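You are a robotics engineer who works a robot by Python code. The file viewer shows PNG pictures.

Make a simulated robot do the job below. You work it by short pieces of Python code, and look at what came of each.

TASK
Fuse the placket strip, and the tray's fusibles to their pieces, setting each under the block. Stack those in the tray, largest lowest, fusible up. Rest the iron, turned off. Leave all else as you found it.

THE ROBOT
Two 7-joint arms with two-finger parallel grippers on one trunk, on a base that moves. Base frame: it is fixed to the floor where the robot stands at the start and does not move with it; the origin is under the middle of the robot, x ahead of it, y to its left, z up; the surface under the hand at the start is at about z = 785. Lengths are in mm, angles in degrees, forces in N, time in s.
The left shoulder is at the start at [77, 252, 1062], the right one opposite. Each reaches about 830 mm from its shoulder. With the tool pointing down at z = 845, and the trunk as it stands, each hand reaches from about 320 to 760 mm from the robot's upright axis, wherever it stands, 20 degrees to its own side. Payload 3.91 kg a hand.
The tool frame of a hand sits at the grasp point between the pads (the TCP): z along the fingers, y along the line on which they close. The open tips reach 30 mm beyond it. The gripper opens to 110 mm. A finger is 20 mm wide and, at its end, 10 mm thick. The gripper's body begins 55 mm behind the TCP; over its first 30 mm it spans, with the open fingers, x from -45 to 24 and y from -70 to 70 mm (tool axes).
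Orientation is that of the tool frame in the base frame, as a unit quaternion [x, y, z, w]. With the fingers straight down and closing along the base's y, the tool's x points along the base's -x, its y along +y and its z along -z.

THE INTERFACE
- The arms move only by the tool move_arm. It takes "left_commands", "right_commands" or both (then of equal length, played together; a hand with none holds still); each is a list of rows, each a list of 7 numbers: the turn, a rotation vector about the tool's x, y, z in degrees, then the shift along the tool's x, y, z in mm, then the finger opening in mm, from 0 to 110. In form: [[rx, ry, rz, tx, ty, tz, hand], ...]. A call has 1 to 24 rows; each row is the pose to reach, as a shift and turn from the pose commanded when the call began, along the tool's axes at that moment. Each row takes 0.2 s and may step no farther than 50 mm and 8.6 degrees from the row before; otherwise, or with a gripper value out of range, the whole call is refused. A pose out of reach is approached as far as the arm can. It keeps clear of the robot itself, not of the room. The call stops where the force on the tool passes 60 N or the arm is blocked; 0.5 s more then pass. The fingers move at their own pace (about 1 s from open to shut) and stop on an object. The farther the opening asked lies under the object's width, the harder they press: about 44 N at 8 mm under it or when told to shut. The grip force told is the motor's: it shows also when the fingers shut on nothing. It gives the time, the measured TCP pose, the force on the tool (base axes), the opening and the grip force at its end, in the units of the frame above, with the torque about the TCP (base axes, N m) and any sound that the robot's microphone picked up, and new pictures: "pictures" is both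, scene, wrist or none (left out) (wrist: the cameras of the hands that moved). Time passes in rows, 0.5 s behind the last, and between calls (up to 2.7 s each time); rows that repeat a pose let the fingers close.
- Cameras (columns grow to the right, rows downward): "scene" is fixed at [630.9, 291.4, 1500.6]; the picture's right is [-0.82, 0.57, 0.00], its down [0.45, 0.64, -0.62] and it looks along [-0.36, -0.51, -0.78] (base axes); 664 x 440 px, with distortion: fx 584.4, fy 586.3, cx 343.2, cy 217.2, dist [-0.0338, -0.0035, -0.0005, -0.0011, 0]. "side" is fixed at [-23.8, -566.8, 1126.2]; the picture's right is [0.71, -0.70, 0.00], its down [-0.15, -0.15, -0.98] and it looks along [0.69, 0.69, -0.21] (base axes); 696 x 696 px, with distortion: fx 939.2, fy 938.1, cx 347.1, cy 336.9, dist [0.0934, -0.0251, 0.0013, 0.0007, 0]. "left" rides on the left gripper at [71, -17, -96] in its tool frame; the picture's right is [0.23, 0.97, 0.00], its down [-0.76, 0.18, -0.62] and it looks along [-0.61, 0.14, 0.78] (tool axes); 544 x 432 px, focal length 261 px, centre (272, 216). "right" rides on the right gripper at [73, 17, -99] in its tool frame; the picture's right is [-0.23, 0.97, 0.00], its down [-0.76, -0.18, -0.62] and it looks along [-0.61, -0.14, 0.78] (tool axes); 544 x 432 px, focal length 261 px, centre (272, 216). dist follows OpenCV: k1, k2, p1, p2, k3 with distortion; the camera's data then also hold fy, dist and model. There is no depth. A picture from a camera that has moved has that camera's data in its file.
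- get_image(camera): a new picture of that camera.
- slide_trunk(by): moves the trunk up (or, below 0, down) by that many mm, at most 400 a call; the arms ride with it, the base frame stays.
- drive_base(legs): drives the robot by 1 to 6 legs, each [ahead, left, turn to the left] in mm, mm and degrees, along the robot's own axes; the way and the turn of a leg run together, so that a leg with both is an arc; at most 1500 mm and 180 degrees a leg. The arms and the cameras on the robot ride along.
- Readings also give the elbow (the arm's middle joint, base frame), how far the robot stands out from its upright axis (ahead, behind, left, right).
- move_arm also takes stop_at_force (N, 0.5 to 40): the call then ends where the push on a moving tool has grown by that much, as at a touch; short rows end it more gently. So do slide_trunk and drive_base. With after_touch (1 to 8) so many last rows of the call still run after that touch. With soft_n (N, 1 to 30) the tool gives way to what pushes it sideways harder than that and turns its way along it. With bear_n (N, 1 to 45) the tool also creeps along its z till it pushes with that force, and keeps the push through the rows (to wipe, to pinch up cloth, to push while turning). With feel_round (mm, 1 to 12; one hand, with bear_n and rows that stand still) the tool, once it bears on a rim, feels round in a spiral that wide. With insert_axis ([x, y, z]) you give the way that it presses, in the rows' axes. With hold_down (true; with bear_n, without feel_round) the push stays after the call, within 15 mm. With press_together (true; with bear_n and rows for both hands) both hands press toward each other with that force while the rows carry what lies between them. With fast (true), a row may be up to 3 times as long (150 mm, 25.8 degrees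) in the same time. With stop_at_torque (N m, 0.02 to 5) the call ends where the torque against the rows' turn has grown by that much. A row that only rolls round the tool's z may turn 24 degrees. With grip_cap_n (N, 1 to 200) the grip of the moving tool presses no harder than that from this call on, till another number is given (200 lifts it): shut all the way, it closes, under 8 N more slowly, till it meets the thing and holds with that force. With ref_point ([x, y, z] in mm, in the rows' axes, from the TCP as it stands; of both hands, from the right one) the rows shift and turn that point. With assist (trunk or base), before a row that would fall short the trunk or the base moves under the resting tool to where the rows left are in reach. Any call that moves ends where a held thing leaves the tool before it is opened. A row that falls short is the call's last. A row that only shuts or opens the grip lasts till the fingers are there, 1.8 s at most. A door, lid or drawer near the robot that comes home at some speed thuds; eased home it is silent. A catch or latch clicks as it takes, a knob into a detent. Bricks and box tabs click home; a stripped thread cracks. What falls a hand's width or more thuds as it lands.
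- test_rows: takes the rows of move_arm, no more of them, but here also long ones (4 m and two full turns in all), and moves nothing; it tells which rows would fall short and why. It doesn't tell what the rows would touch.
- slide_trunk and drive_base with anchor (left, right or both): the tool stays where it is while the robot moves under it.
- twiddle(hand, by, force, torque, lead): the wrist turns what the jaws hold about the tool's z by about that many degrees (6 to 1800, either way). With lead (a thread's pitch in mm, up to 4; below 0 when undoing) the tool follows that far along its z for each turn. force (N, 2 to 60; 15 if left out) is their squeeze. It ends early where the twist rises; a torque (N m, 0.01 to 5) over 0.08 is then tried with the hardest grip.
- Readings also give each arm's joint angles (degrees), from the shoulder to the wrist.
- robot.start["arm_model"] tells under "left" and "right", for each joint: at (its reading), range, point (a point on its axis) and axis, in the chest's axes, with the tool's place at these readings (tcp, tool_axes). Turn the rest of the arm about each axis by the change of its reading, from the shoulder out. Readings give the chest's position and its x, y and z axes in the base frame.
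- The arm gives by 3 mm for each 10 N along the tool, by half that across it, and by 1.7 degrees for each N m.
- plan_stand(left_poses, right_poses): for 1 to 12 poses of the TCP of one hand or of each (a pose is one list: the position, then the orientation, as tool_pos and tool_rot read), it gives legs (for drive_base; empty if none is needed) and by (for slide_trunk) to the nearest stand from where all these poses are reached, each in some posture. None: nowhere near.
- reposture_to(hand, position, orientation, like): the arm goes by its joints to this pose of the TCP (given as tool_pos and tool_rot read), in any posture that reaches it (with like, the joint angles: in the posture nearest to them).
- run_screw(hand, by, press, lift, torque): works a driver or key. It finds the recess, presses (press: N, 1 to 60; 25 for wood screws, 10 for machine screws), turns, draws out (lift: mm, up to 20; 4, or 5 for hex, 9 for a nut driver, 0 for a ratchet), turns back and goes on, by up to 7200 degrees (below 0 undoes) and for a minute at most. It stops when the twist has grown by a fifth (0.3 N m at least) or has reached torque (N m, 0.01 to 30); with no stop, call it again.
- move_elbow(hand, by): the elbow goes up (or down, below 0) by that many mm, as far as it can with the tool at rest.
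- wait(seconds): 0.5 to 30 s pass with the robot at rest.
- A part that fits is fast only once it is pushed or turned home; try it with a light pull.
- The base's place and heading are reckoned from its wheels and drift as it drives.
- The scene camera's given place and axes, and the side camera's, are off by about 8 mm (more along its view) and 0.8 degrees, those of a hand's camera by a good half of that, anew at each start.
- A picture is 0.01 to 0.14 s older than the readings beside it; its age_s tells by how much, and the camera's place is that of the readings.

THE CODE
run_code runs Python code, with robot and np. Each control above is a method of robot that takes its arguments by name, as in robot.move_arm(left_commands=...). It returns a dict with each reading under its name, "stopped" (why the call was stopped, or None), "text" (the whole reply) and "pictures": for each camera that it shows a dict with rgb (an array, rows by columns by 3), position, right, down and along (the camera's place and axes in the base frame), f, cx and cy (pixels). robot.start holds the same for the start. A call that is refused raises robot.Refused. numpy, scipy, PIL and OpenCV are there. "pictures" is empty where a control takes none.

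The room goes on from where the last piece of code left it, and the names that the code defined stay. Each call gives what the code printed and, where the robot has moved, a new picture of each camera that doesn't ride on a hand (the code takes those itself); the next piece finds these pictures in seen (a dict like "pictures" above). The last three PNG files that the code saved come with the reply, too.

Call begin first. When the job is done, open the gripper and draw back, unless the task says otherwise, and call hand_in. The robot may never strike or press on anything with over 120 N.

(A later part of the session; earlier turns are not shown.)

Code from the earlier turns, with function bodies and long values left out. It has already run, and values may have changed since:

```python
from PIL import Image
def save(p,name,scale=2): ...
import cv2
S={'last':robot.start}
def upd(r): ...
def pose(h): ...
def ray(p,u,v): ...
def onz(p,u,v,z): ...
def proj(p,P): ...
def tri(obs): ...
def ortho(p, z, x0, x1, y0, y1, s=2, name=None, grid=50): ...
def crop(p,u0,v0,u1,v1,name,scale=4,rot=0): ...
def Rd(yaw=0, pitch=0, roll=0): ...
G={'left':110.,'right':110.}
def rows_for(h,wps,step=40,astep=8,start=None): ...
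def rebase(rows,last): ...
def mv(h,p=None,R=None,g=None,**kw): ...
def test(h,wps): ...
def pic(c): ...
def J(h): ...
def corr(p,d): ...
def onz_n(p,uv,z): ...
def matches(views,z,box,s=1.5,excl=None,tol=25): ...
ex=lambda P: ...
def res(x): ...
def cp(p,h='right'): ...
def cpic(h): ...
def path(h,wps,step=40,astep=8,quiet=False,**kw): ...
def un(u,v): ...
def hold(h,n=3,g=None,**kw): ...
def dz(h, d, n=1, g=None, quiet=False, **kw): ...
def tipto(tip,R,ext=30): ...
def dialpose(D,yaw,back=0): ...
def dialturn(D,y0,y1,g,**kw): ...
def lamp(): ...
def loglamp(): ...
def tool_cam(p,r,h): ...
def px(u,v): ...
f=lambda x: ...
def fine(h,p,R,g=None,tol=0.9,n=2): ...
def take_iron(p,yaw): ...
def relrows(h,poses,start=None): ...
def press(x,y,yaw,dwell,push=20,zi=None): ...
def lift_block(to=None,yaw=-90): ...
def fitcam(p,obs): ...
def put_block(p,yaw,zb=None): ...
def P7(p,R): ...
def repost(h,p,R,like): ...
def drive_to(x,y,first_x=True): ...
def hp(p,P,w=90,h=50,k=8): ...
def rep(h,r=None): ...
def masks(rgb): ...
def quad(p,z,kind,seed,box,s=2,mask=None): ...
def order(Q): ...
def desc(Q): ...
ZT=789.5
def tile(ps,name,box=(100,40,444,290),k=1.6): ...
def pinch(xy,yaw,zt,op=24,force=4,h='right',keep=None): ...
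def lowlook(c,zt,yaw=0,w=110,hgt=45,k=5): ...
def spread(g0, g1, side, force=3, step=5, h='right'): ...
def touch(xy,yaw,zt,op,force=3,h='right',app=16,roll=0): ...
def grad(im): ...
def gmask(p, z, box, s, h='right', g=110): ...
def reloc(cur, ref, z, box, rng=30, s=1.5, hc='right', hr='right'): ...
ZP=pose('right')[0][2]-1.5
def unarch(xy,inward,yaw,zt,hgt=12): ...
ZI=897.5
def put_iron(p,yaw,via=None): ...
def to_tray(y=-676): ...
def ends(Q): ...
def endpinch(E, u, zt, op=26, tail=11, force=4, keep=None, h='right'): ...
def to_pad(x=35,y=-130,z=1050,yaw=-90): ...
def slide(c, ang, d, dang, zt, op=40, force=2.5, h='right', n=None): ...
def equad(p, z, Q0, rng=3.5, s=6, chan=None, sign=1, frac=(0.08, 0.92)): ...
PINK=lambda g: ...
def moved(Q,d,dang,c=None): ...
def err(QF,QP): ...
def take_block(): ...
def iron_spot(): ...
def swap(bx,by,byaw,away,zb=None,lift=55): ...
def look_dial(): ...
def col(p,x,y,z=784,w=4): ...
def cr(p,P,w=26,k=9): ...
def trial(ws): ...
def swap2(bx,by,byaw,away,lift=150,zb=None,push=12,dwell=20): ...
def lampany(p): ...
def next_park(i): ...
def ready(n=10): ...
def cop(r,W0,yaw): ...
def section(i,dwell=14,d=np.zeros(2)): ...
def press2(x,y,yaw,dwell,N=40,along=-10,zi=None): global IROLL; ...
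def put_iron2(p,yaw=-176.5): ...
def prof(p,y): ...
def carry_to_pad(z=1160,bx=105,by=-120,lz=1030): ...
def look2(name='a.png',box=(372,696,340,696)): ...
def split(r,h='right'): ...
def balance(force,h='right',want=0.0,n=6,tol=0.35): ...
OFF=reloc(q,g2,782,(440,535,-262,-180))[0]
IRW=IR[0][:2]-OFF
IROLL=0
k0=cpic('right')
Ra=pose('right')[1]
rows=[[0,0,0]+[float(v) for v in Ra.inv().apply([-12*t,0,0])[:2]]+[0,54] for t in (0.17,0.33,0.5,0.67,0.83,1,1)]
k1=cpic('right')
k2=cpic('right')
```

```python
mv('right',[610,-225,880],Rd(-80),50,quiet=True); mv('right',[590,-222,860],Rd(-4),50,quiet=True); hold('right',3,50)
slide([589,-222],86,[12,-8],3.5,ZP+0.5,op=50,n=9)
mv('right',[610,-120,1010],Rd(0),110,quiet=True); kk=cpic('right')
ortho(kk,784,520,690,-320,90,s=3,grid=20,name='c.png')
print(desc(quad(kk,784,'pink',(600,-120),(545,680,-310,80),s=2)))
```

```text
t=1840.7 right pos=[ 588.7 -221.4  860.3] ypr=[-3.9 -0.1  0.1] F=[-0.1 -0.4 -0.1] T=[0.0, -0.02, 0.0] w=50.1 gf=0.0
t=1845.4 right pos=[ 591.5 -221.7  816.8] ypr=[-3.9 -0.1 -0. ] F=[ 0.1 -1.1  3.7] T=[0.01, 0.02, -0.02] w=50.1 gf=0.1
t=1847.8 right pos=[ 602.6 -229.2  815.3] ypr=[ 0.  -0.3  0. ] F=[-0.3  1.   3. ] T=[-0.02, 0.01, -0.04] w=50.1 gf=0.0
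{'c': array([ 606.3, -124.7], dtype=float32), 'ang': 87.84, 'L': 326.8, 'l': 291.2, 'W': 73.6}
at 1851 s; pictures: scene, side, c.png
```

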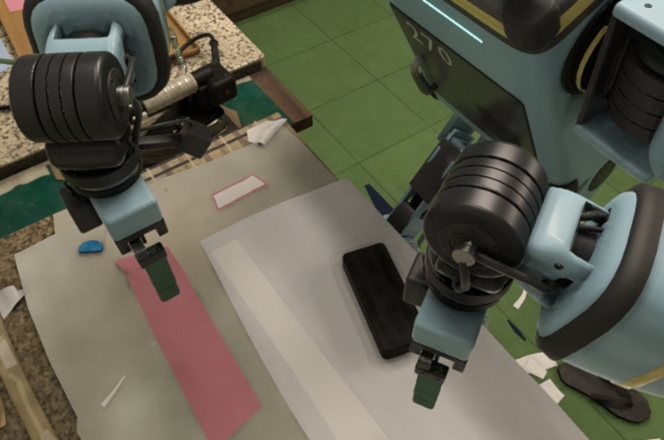

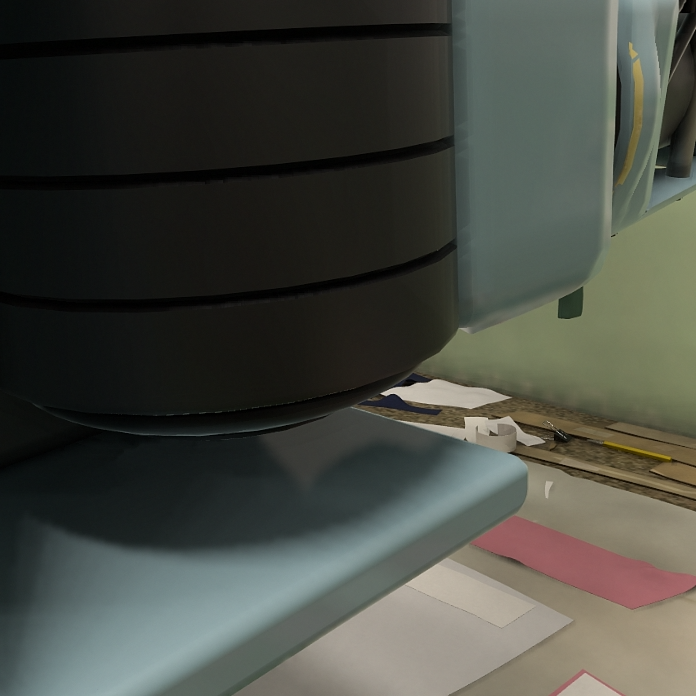

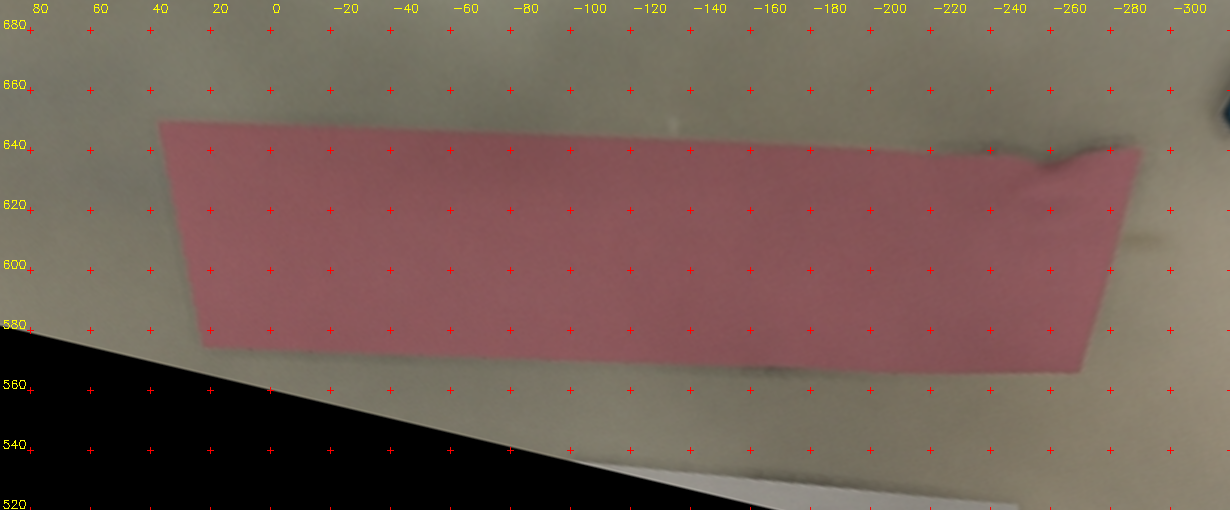

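```python
def go_iron():
    global IROLL
    IROLL=-0.3; c=iron_spot()
    mv('right',[540,-330,1000],Rd(-90),58,quiet=True); mv('right',[c[0]+30,c[1]+60,1000],Rd(-140),58,quiet=True); mv('right',[c[0],c[1],960],Rd(-176.5),58,quiet=True)
    ok=take_iron(c,-176.5)
    if ok: ok=not path('right',[([c[0],c[1],1010],Rd(-176.5)),([540,-400,1020],Rd(-170))],step=25,astep=5,quiet=True)['bad']
    return ok
def rest_iron():
    global IRW,IROLL
    mv('right',[540,-400,1020],Rd(-174),step=25,astep=5,quiet=True)
    IR=put_iron2(list(np.array([418,-522.5])+OFF)+[847.5]); IRW=IR[0][:2]-OFF; IROLL=0; print(IRW)
if go_iron():
    for y in (-160,-243):
        mv('right',[614,y,990],Rd(-170),step=25,quiet=True); mv('right',[614,y,ZI+30],Rd(-170),step=25,quiet=True)
        press2(614,y,-170,5,N=30); dz('right',60,3,quiet=True)
    dz('right',60,3,quiet=True); rest_iron()
mv('right',[520,-380,1000],Rd(-130),60,quiet=True); mv('right',[580,-250,1010],Rd(-60),110,quiet=True)
mv('right',[610,-120,1010],Rd(0),110,quiet=True); kk=cpic('right')
ortho(kk,784,520,690,-320,90,s=3,grid=20,name='c.png')
Q1=quad(kk,784,'pink',(600,-120),(545,680,-310,80),s=2); print(Q1,desc(Q1))
```

```text
t=1861.9 right pos=[ 423.1 -515.4  846. ] ypr=[-176.6    0.3   -0.1] F=[ 0.6 -0.6 -0.1] T=[0.02, 0.01, 0.01] w=57.8 gf=0.1
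t=1862.9 right pos=[ 423.2 -515.8  847.8] ypr=[-176.6    0.2   -0.1] F=[ 1.4 -1.3  0.3] T=[-0.17, 0.1, 0.02] w=31.0 gf=43.7
t=1865.6 right pos=[ 425.  -515.3  946.3] ypr=[-176.1   -0.2   -0.2] F=[  1.    1.6 -21.4] T=[0.05, -0.2, 0.22] w=31.0 gf=43.5
  cop [-51. -14.] F [ 3.8  1.7 17.3] T [-0.2  0.4 -0.1] z 896.4
  cop [-21.   3.] F [ 1.2 -1.4 25.9] T [-0.2  0.4 -0. ] z 896.9
  end cop [-25.   1.] F [ 1.9 -0.3 24.8]
t=1881.2 right pos=[ 615.6 -162.6  896.9] ypr=[-170.     0.3   -0.5] F=[0.7 0.2 4.4] T=[-0.12, 0.36, -0.05] w=31.0 gf=44.3
  cop [-36.   9.] F [ 2.4 -0.5 19.2] T [-0.   0.4  0. ] z 897.2
  cop [-18.  16.] F [ 1.8 -4.2 26.3] T [-0.1  0.3  0. ] z 897.1
  cop [-15.  -6.] F [ 0.1  0.6 27.3] T [-0.2  0.4 -0.1] z 897.1
  end cop [-14.   7.] F [ 0.8 -2.7 27.2]
t=1893.0 right pos=[ 614.3 -243.4  897.1] ypr=[-169.9    0.7   -0.4] F=[ 0.8 -1.7  6.3] T=[-0.13, 0.22, 0.04] w=31.0 gf=44.5
t=1905.6 right pos=[ 424.6 -514.7  846.5] ypr=[-176.6    0.2   -0.5] F=[ 5.1  1.3 -2.4] T=[-0.15, 0.4, 0.1] w=31.0 gf=43.7
t=1907.8 right pos=[ 424.3 -514.5  847.1] ypr=[-176.6    0.1   -0.6] F=[-0.7  0.9 -0.5] T=[-0.01, 0.01, 0.02] w=58.3 gf=0.0
[ 420.6 -520.7]
[[ 633.9 -286.8]
 [ 647.7   38.2]
 [ 572.4   22.9]
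 [ 562.3 -270.3]] {'c': array([ 604.1, -124. ], dtype=float32), 'ang': 87.79, 'L': 325.4, 'l': 293.4, 'W': 73.4}
at 1915 s; pictures: scene, side, c.png
```

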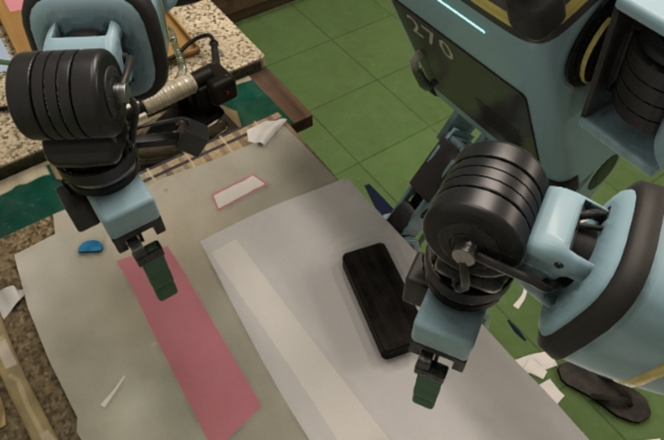

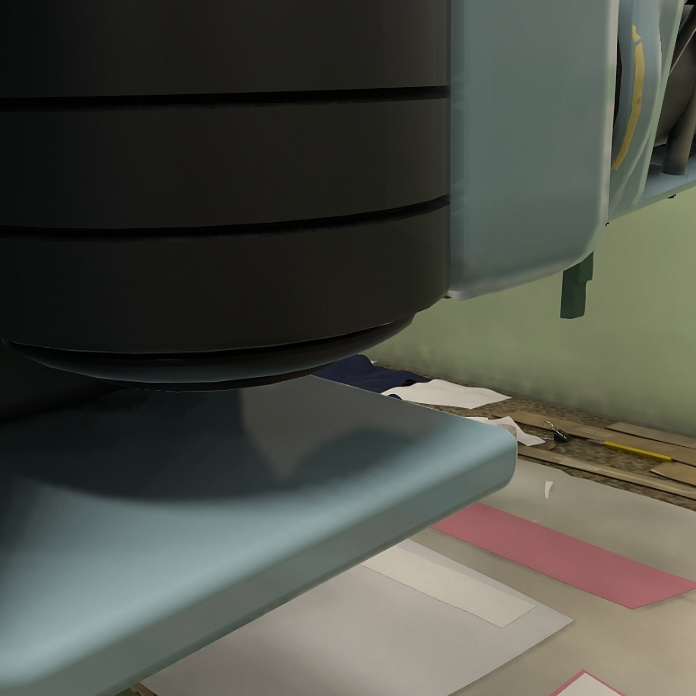

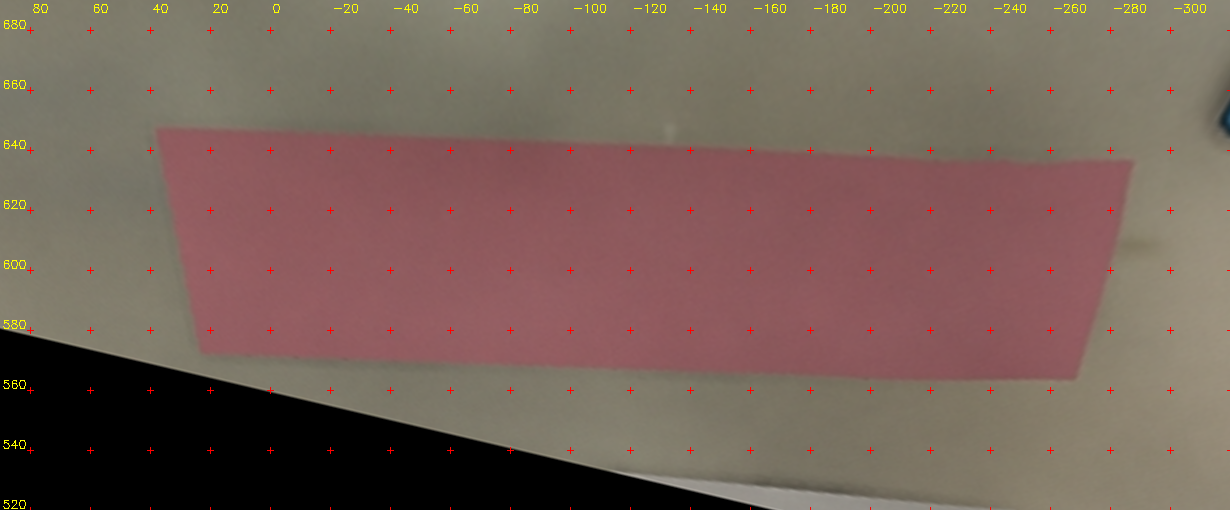

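```python
mv('right',[620,-250,900],Rd(-80),90,quiet=True); mv('right',[630,-255,870],Rd(-150),90,quiet=True); k2=cpic('right')
ortho(k2,784,530,670,-310,-180,s=5,grid=10,name='a.png')
mv('right',[620,-255,880],Rd(-120),90,quiet=True)
im=lowlook([620,-262],ZP,yaw=-110,w=110,hgt=45,k=5); Image.fromarray(im).save('c.png')
```

```text
at 1924 s; pictures: scene, side, a.png, c.png
```

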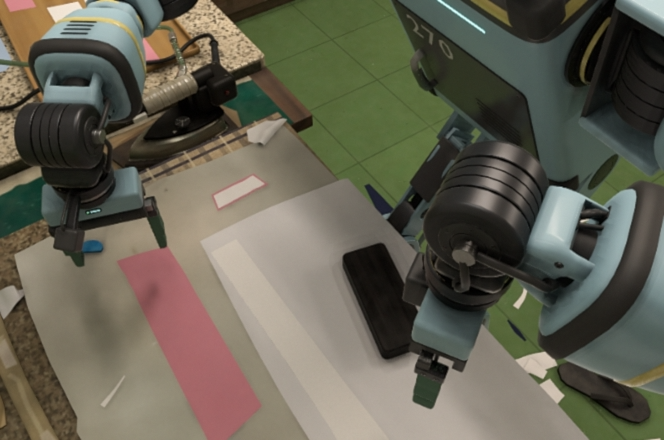

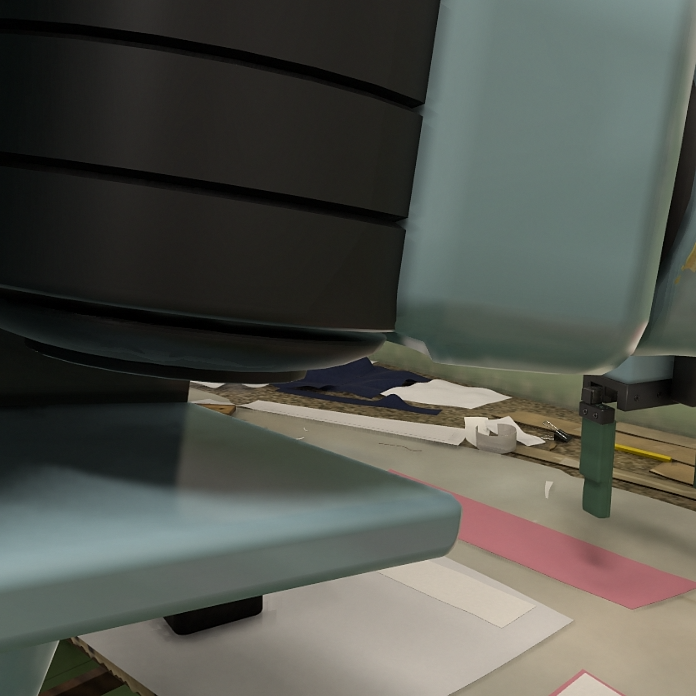

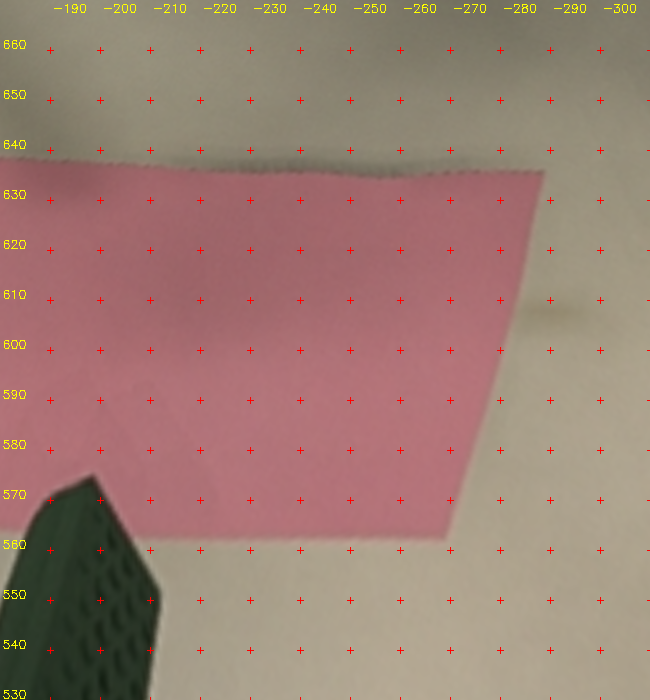

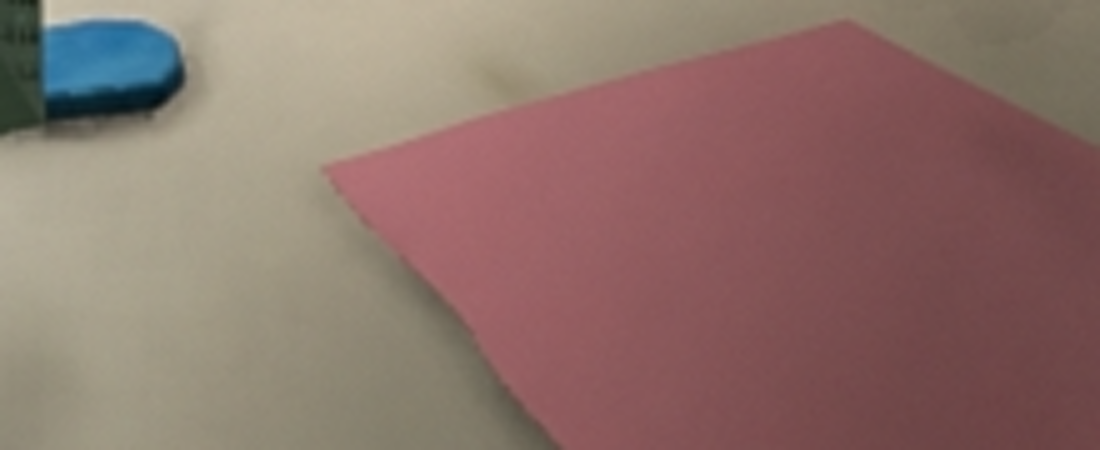

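```python
mv('right',[560,-330,1030],Rd(-60),60,quiet=True)
mv('left',[410,70,1030],Rd(-60),60,quiet=True)
to_tray(-760)
mv('right',[490,-890,1010],Rd(0),110,quiet=True); t2=cpic('right')
QF1=quad(t2,758,'white',(480,-890),(425,530,-1064,-700),s=2); print(QF1,desc(QF1)); QF1t=QF1.copy()
mv('right',[470,-1000,900],Rd(0),110,quiet=True); t3=cpic('right')
ortho(t3,758,410,550,-1110,-900,s=4.5,name='a.png',grid=20); save(t2,'b.png',1.5)
```

```text
base [-72.2, -751.4, -1.0] None
[[  503.5 -1051.3]
 [  516.3  -729.6]
 [  449.6  -743. ]
 [  438.4 -1033. ]] {'c': array([ 477. , -889.2], dtype=float32), 'ang': 87.75, 'L': 321.9, 'l': 290.2, 'W': 66.0}
at 1938 s; pictures: scene, side, a.png, b.png
```

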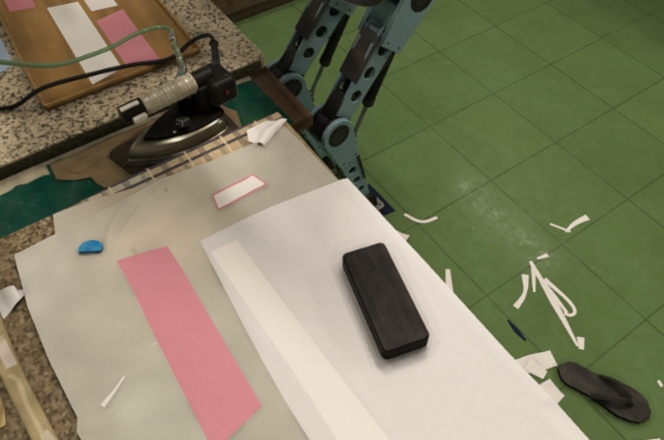

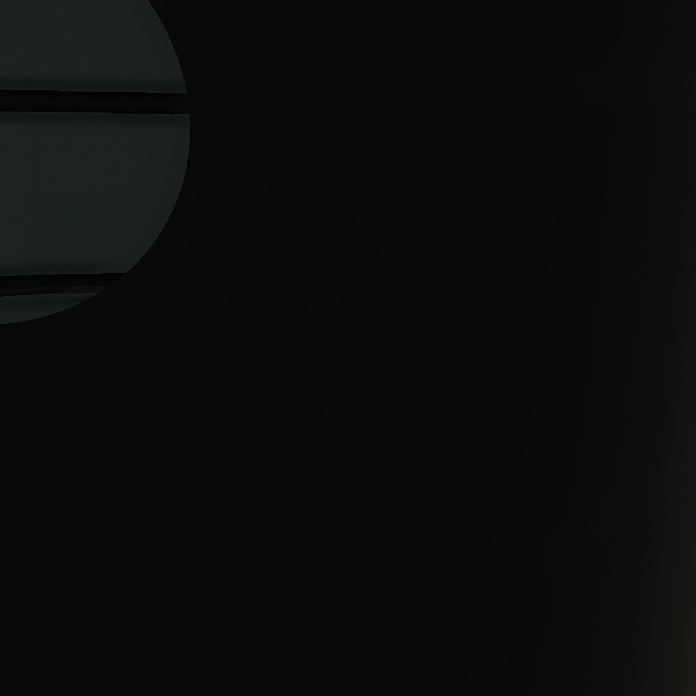

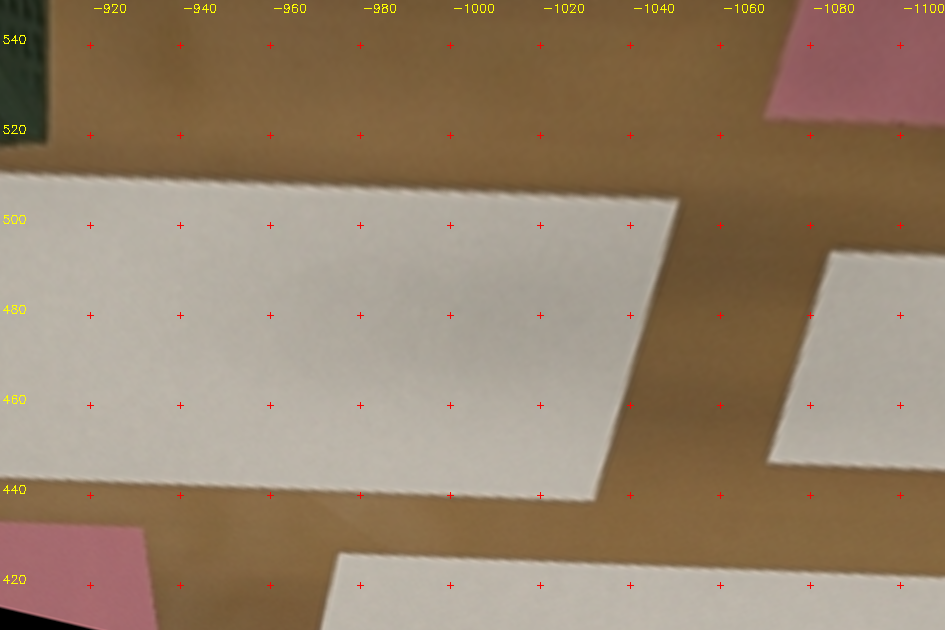

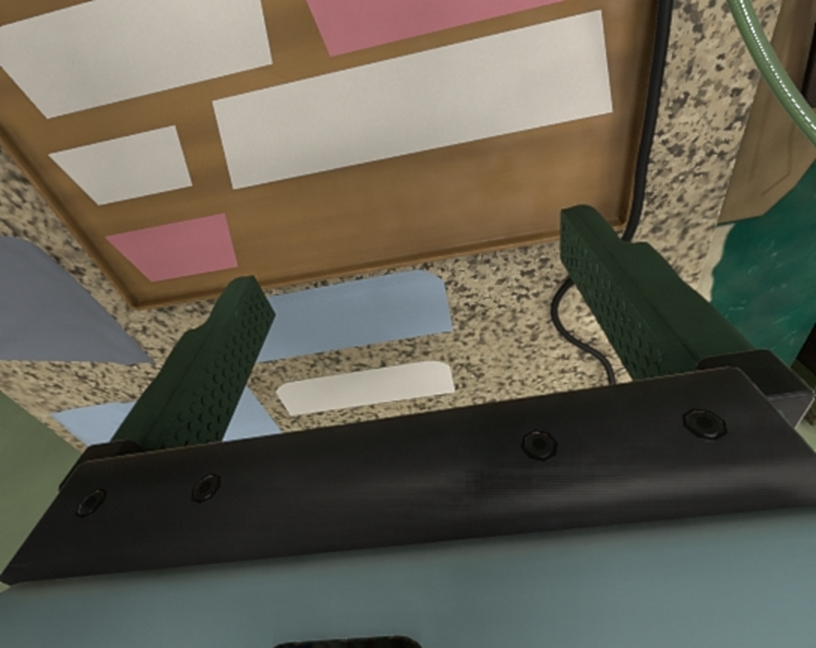

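```python
def closeby(gs,force,h='right'):
    r=upd(robot.move_arm(**{h+'_commands':[[0,0,0,0,0,0,float(g)] for g in gs]},bear_n=force)); G[h]=gs[-1]; rep(h); return r
def four(ks,name='a.png',box=(130,420,60,290)):
    ims=[cv2.resize(k['rgb'][box[2]:box[3],box[0]:box[1]],None,fx=2.4,fy=2.4,interpolation=cv2.INTER_CUBIC) for k in ks]
    while len(ims)%2: ims.append(ims[-1]*0)
    Image.fromarray(np.vstack([np.hstack(ims[i:i+2]) for i in range(0,len(ims),2)])).save(name)
u=np.array([np.cos(np.radians(87.9)),np.sin(np.radians(87.9))]); c=np.array([472.3,-1041.5])+u*36
mv('right',[c[0],c[1],850],Rd(-2.1),40,quiet=True); hold('right',3,40)
touch(c,-2.1,ZT+1.2,40,4,app=10); balance(6,tol=0.45)
ks=[cpic('right')]
closeby([36,32,28,28],5); ks.append(cpic('right'))
closeby([24,20,16,16],5); ks.append(cpic('right'))
four(ks)
```

```text
t=1940.0 right pos=[  473.1 -1006.4   849.4] ypr=[-1.9 -0.   0. ] F=[-0.3 -0.6  0.4] T=[0.03, 0.01, 0.0] w=40.4 gf=0.0
t=1945.0 right pos=[  472.9 -1004.2   791.2] ypr=[-2.3  0.1 -0.2] F=[0.3 1.  4. ] T=[0.09, 0.0, -0.03] w=40.5 gf=0.3
split [1.49, 0.07] t=1947.0 right pos=[  472.9 -1004.1   791.2] ypr=[-2.3  0.5  0. ] F=[ 0.2 -0.4  6.1] T=[0.0, 0.02, 0.01] w=40.5 gf=0.0
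t=1948.7 right pos=[  472.8 -1004.5   791.2] ypr=[-2.3  0.2  0.1] F=[-0.1 -0.2  3.9] T=[-0.03, 0.05, -0.04] w=27.5 gf=0.7
t=1950.3 right pos=[  473.  -1004.5   791.2] ypr=[-2.3 -0.   0.1] F=[-0.1 -0.9  3.8] T=[-0.04, 0.01, 0.03] w=15.6 gf=0.1
at 1950 s; pictures: scene, side, a.png
```

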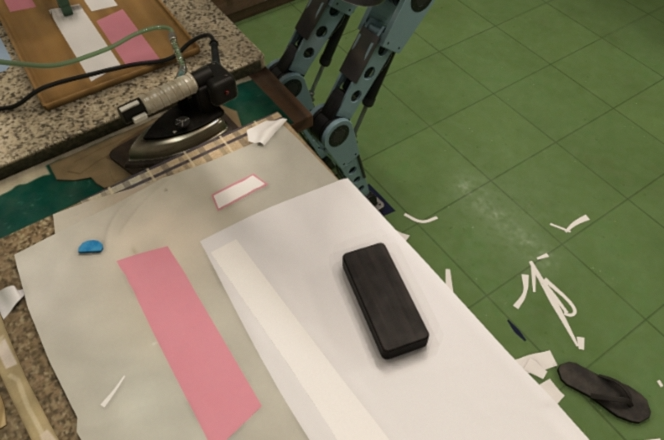

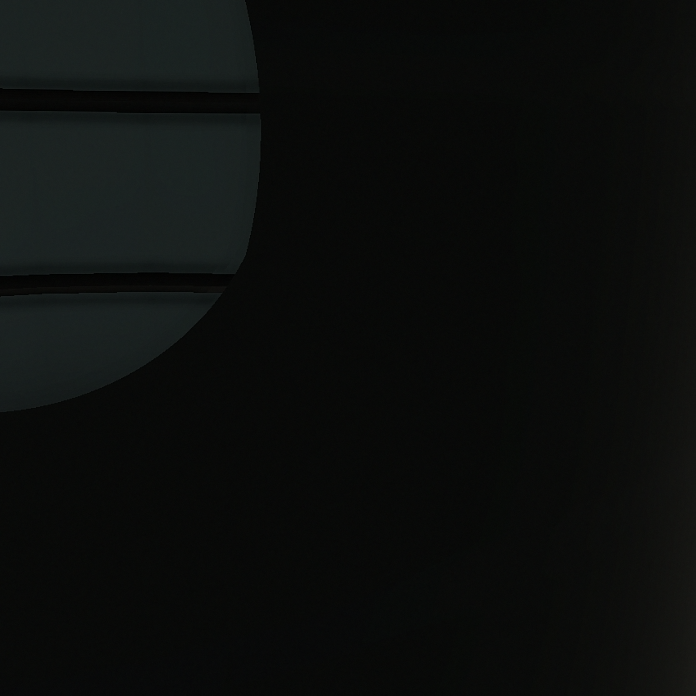

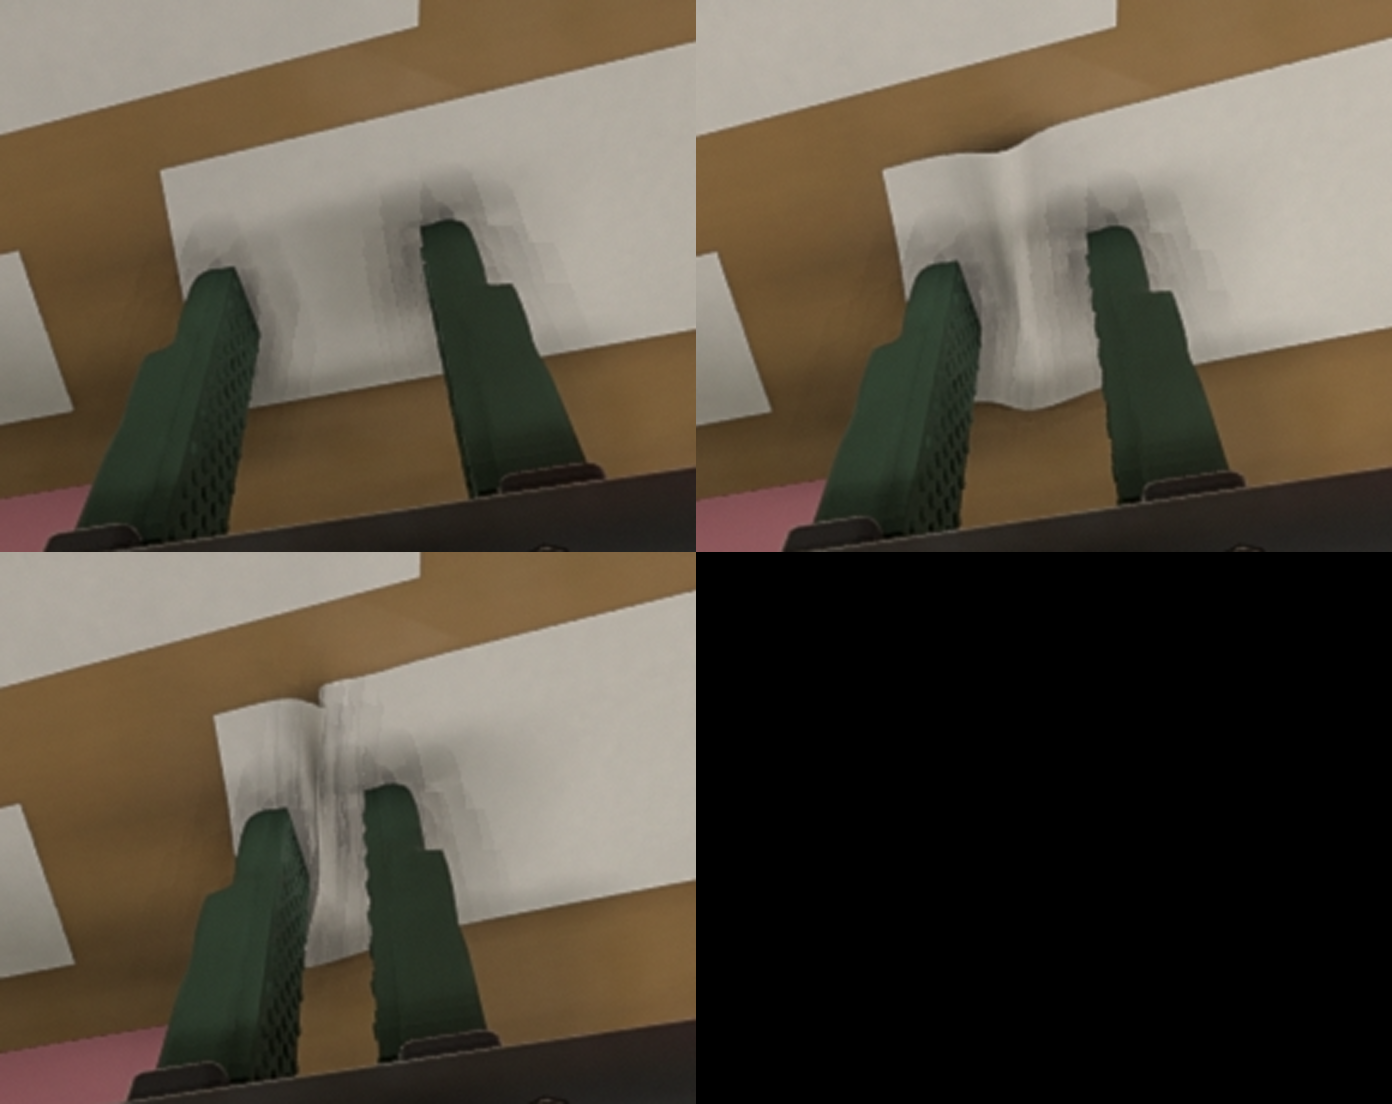

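```python
closeby([12,8,8],4); ks=[cpic('right')]
dz('right',4,2,quiet=True)
hold('right',2,0); ks.append(cpic('right'))
dz('right',[0,3,14],3,quiet=True); ks.append(cpic('right'))
dz('right',[0,10,45],5); ks.append(cpic('right'))
four(ks)
```

```text
t=1951.5 right pos=[  473.2 -1004.2   791.2] ypr=[-2.4  0.2  0. ] F=[-0.5  0.7  3.8] T=[0.02, -0.02, 0.01] w=8.6 gf=3.2
t=1952.5 right pos=[  473.  -1005.6   792. ] ypr=[-2.4  0.1  0.1] F=[-0.5 -0.4 -0.1] T=[-0.01, 0.03, -0.01] w=7.9 gf=0.0
   >> stopped in row 2 (right hand): the held thing left the tool; the commanded pose is now the measured one
t=1953.3 right pos=[  473.  -1005.5   792.1] ypr=[-2.4  0.1  0.1] F=[ 0.5 -0.1 -0.2] T=[-0.03, 0.01, 0.05] w=2.0 gf=26.1
t=1955.7 right pos=[ 472.8 -992.7  852.2] ypr=[-2.4  0.1  0.1] F=[0.  1.3 0.8] T=[-0.03, -0.01, -0.02] w=2.0 gf=26.1
at 1956 s; pictures: scene, side, a.png
```

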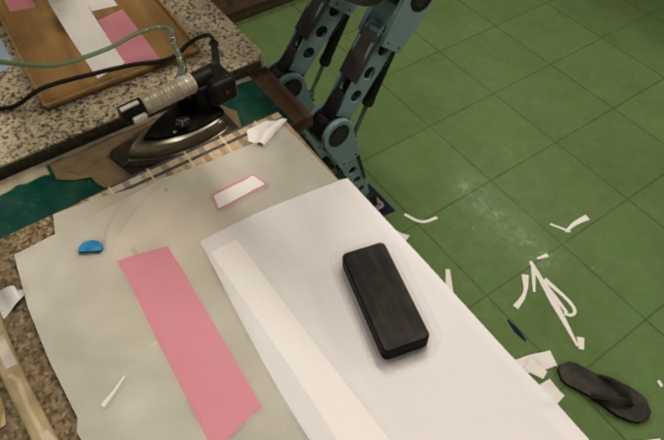

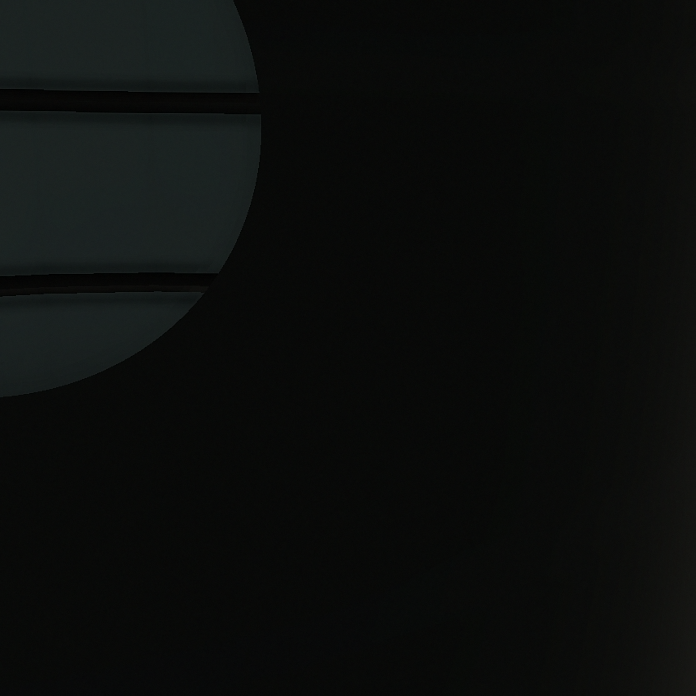

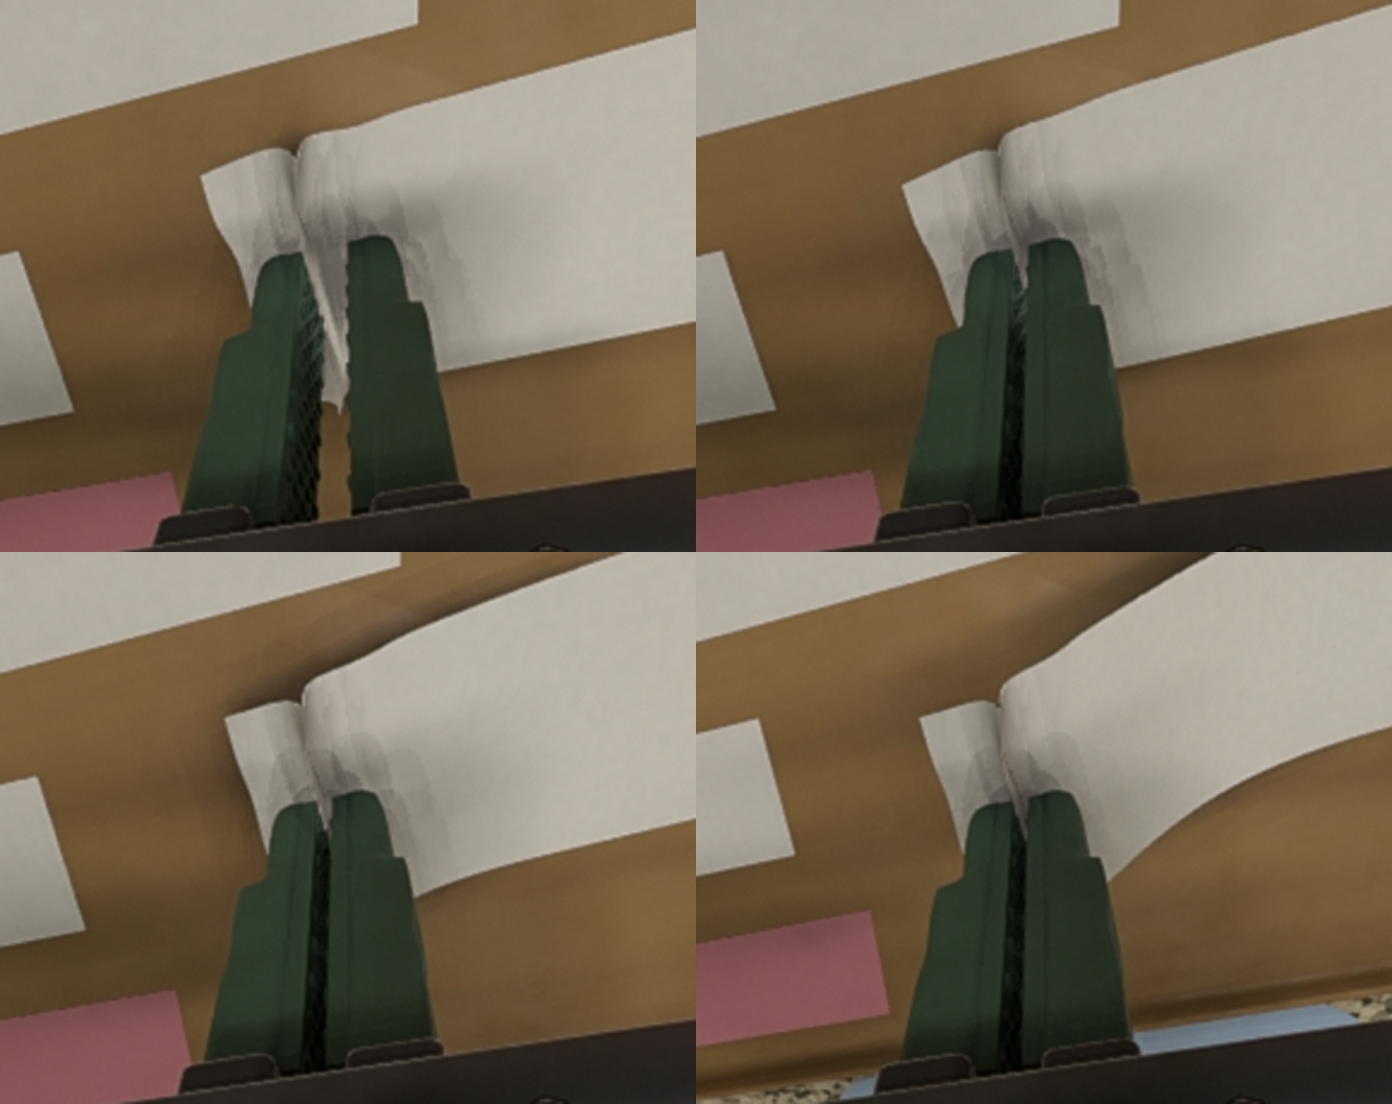

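```python
r=path('right',[([474,-975,905],Rd(-6)),([474,-930,1020],Rd(-6)),([474,-905,1140],Rd(-6))],step=14)
upd(robot.wait(seconds=1)); k=cpic('right'); sc=pic('scene')
ok=carry_to_pad(z=1145,bx=105,by=-45)
r=mv('right',[608,0,1145],Rd(-6),step=12); upd(robot.wait(seconds=3))
k2=cpic('right')
Image.fromarray(np.hstack([k['rgb'],k2['rgb']])).resize((1632,648),Image.LANCZOS).save('a.png')
```

```text
t=1960.5 right pos=[ 473.9 -904.2 1138. ] ypr=[-6.1  0.1 -0.1] F=[-0.2  0.  -0.2] T=[-0.01, 0.0, 0.06] w=2.0 gf=26.0
t=1966.1 right pos=[  263.2 -1041.5  1145.6] ypr=[-6.1  0.2 -0.1] F=[ 0.2  0.4 -0.2] T=[0.02, -0.02, 0.01] w=2.0 gf=26.0
right [147.6, 64.3, -81.3, 125.6, -57.3, 110.0, -106.9] elbow [132.2, -1290.2, 1214.2] chest [-23.7, -751.1, 1136.5] base [-72.2, -751.6, -1.0]
base [-73.1, -47.5, -1.4] None
base [106.2, -45.7, -1.3] None
t=1981.7 right pos=[ 607.4    0.1 1147.1] ypr=[-6.   0.2  0.2] F=[-0.6  0.1 -0.3] T=[-0.03, -0.01, 0.02] w=2.0 gf=26.0
at 1985 s; pictures: scene, side, a.png
```

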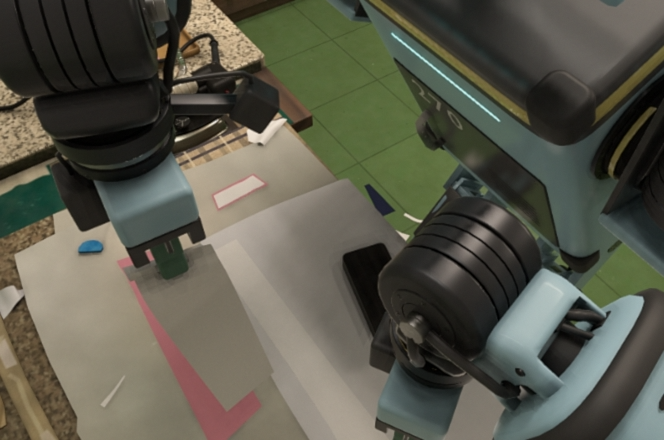

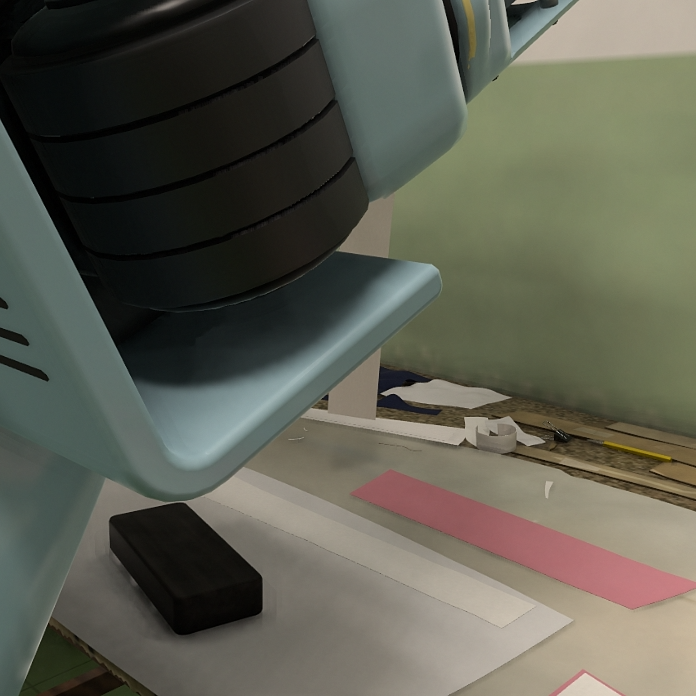

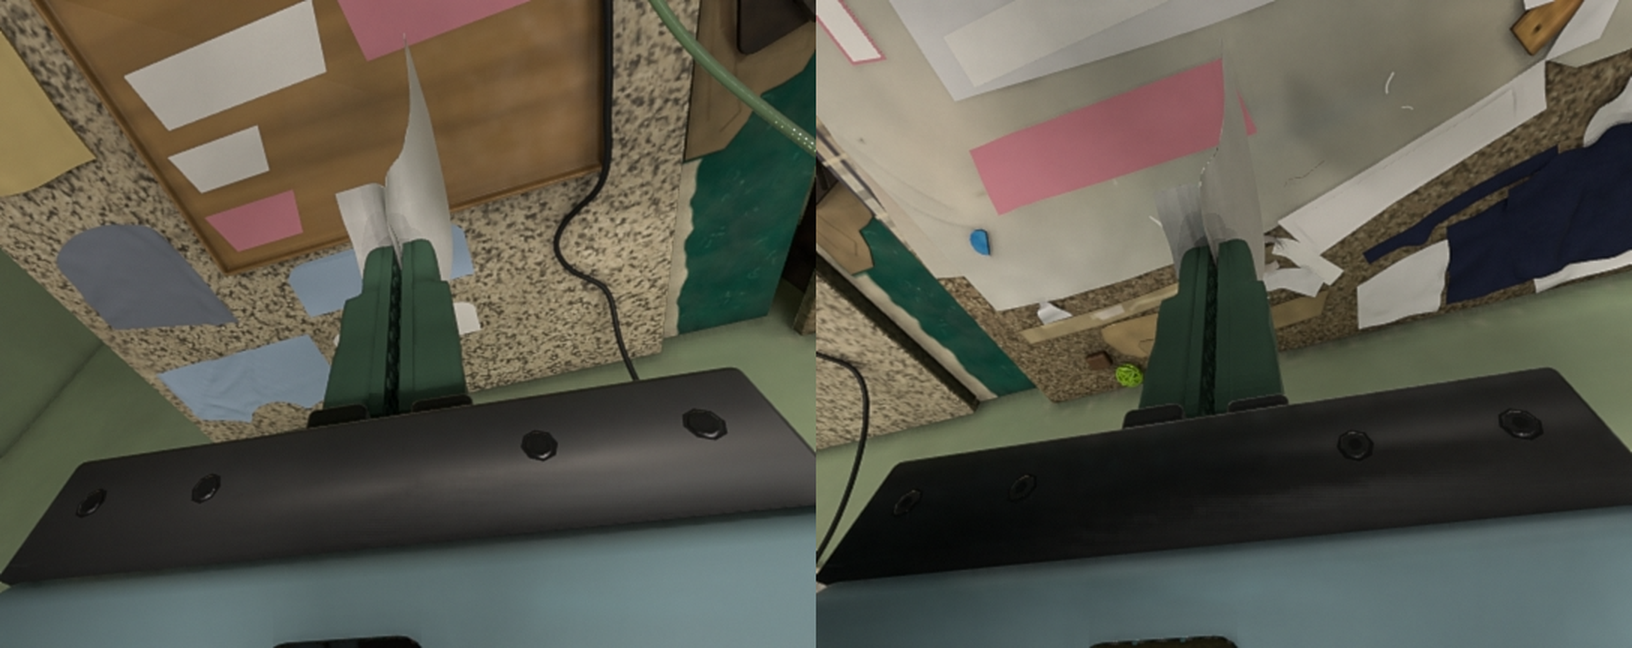

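```python
mv('left',[500,300,1000],Rd(-95,0),100,quiet=True); kl=cpic('left')
sc=cp(pic('scene'),'scene'); sd=cp(pic('side'),'side'); k=cpic('right')
# pink corners through the fixed cameras and the hand camera
print('scene',onz(sc,117.5,262,784),onz(sc,168,246.5,784),onz(sc,261,406,784))
print('hand',[onz(k,(u-816)/1.5,v/1.5,784).round(1) for u,v in ((998,214),(970,151),(1222,57),(1256,132))])
Image.fromarray(np.hstack([cv2.resize(sc['rgb'][220:440,100:320],None,fx=3,fy=3,interpolation=cv2.INTER_CUBIC),cv2.resize(sd['rgb'][340:505,280:445],None,fx=4,fy=4,interpolation=cv2.INTER_CUBIC)])).save('a.png')
save(kl,'b.png',1.5)
```

```text
scene [ 633.8 -286.8  784. ] [ 561.  -270.2  784. ] [567.2  17.6 784. ]
hand [array([ 632.6, -301.7,  784. ]), array([ 561.9, -281.7,  784. ]), array([572.1,  10.9, 784. ]), array([647.1,  23.2, 784. ])]
at 1987 s; pictures: scene, side, a.png, b.png
```

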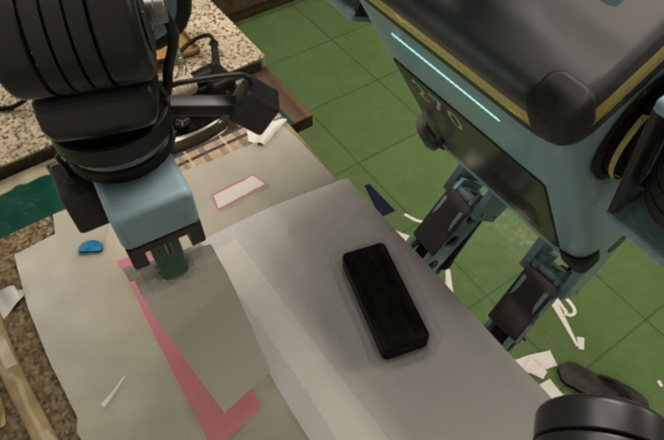

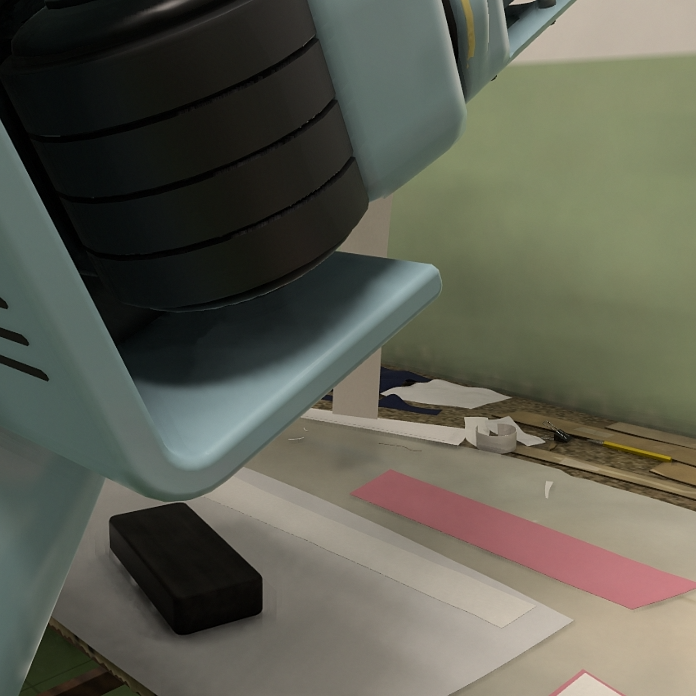

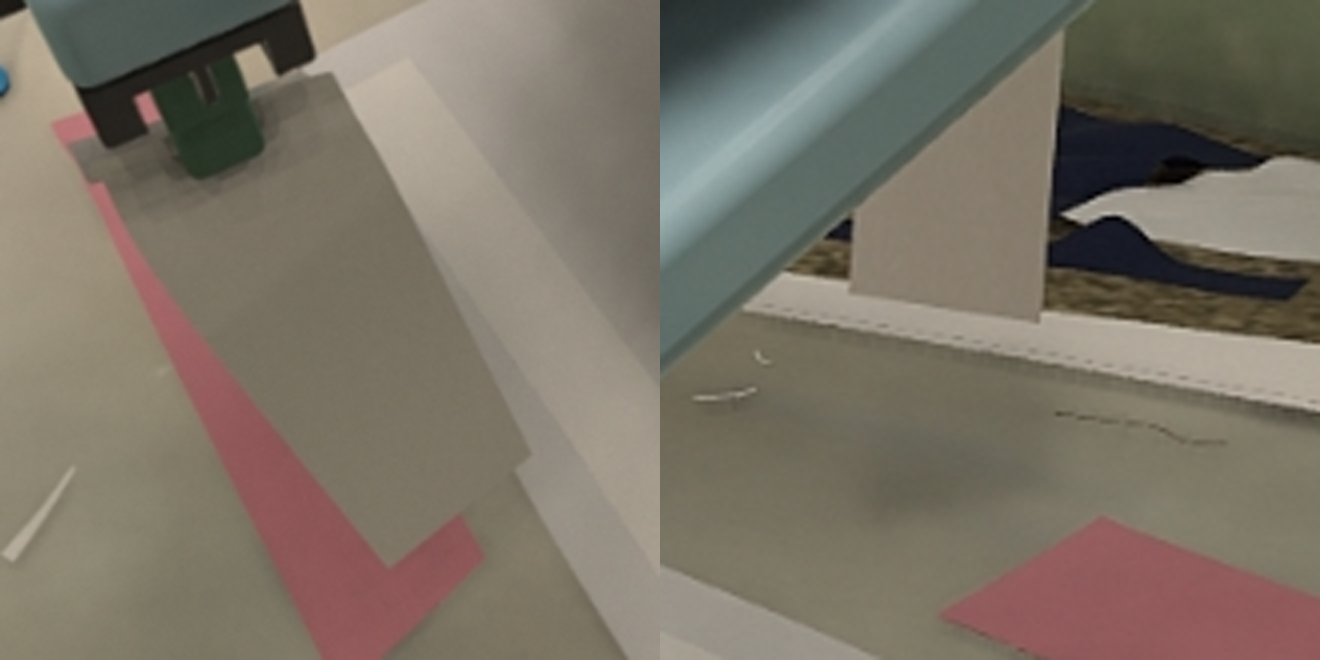

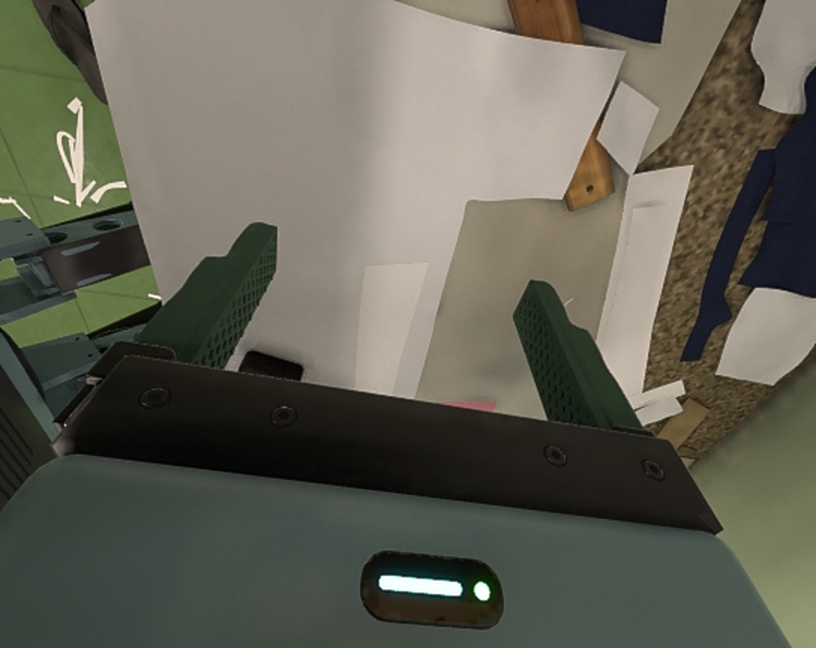

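```python
A=tri([(sc,230,409.3),(sd,375,420.5)]); B=tri([(sc,276.7,371),(sd,327.5,413)]); print(A,B,np.degrees(np.arctan2(*(A[0]-B[0])[[1,0]])),pose('right')[0])
# where the fixed cameras put the fingertips, to tie the frames
print(proj(sc,pose('right')[0]+[-3,10,-30]))
```

```text
(array([604.4,  22.5, 844.1]), array([1.2, 1.2])) (array([540.5,  22.9, 867.2]), array([1., 1.])) -0.3521504920411207 [ 607.4   -0.  1146.9]
[[167.6 271.9]]
at 1987 s; pictures: none, as the robot has not moved
```

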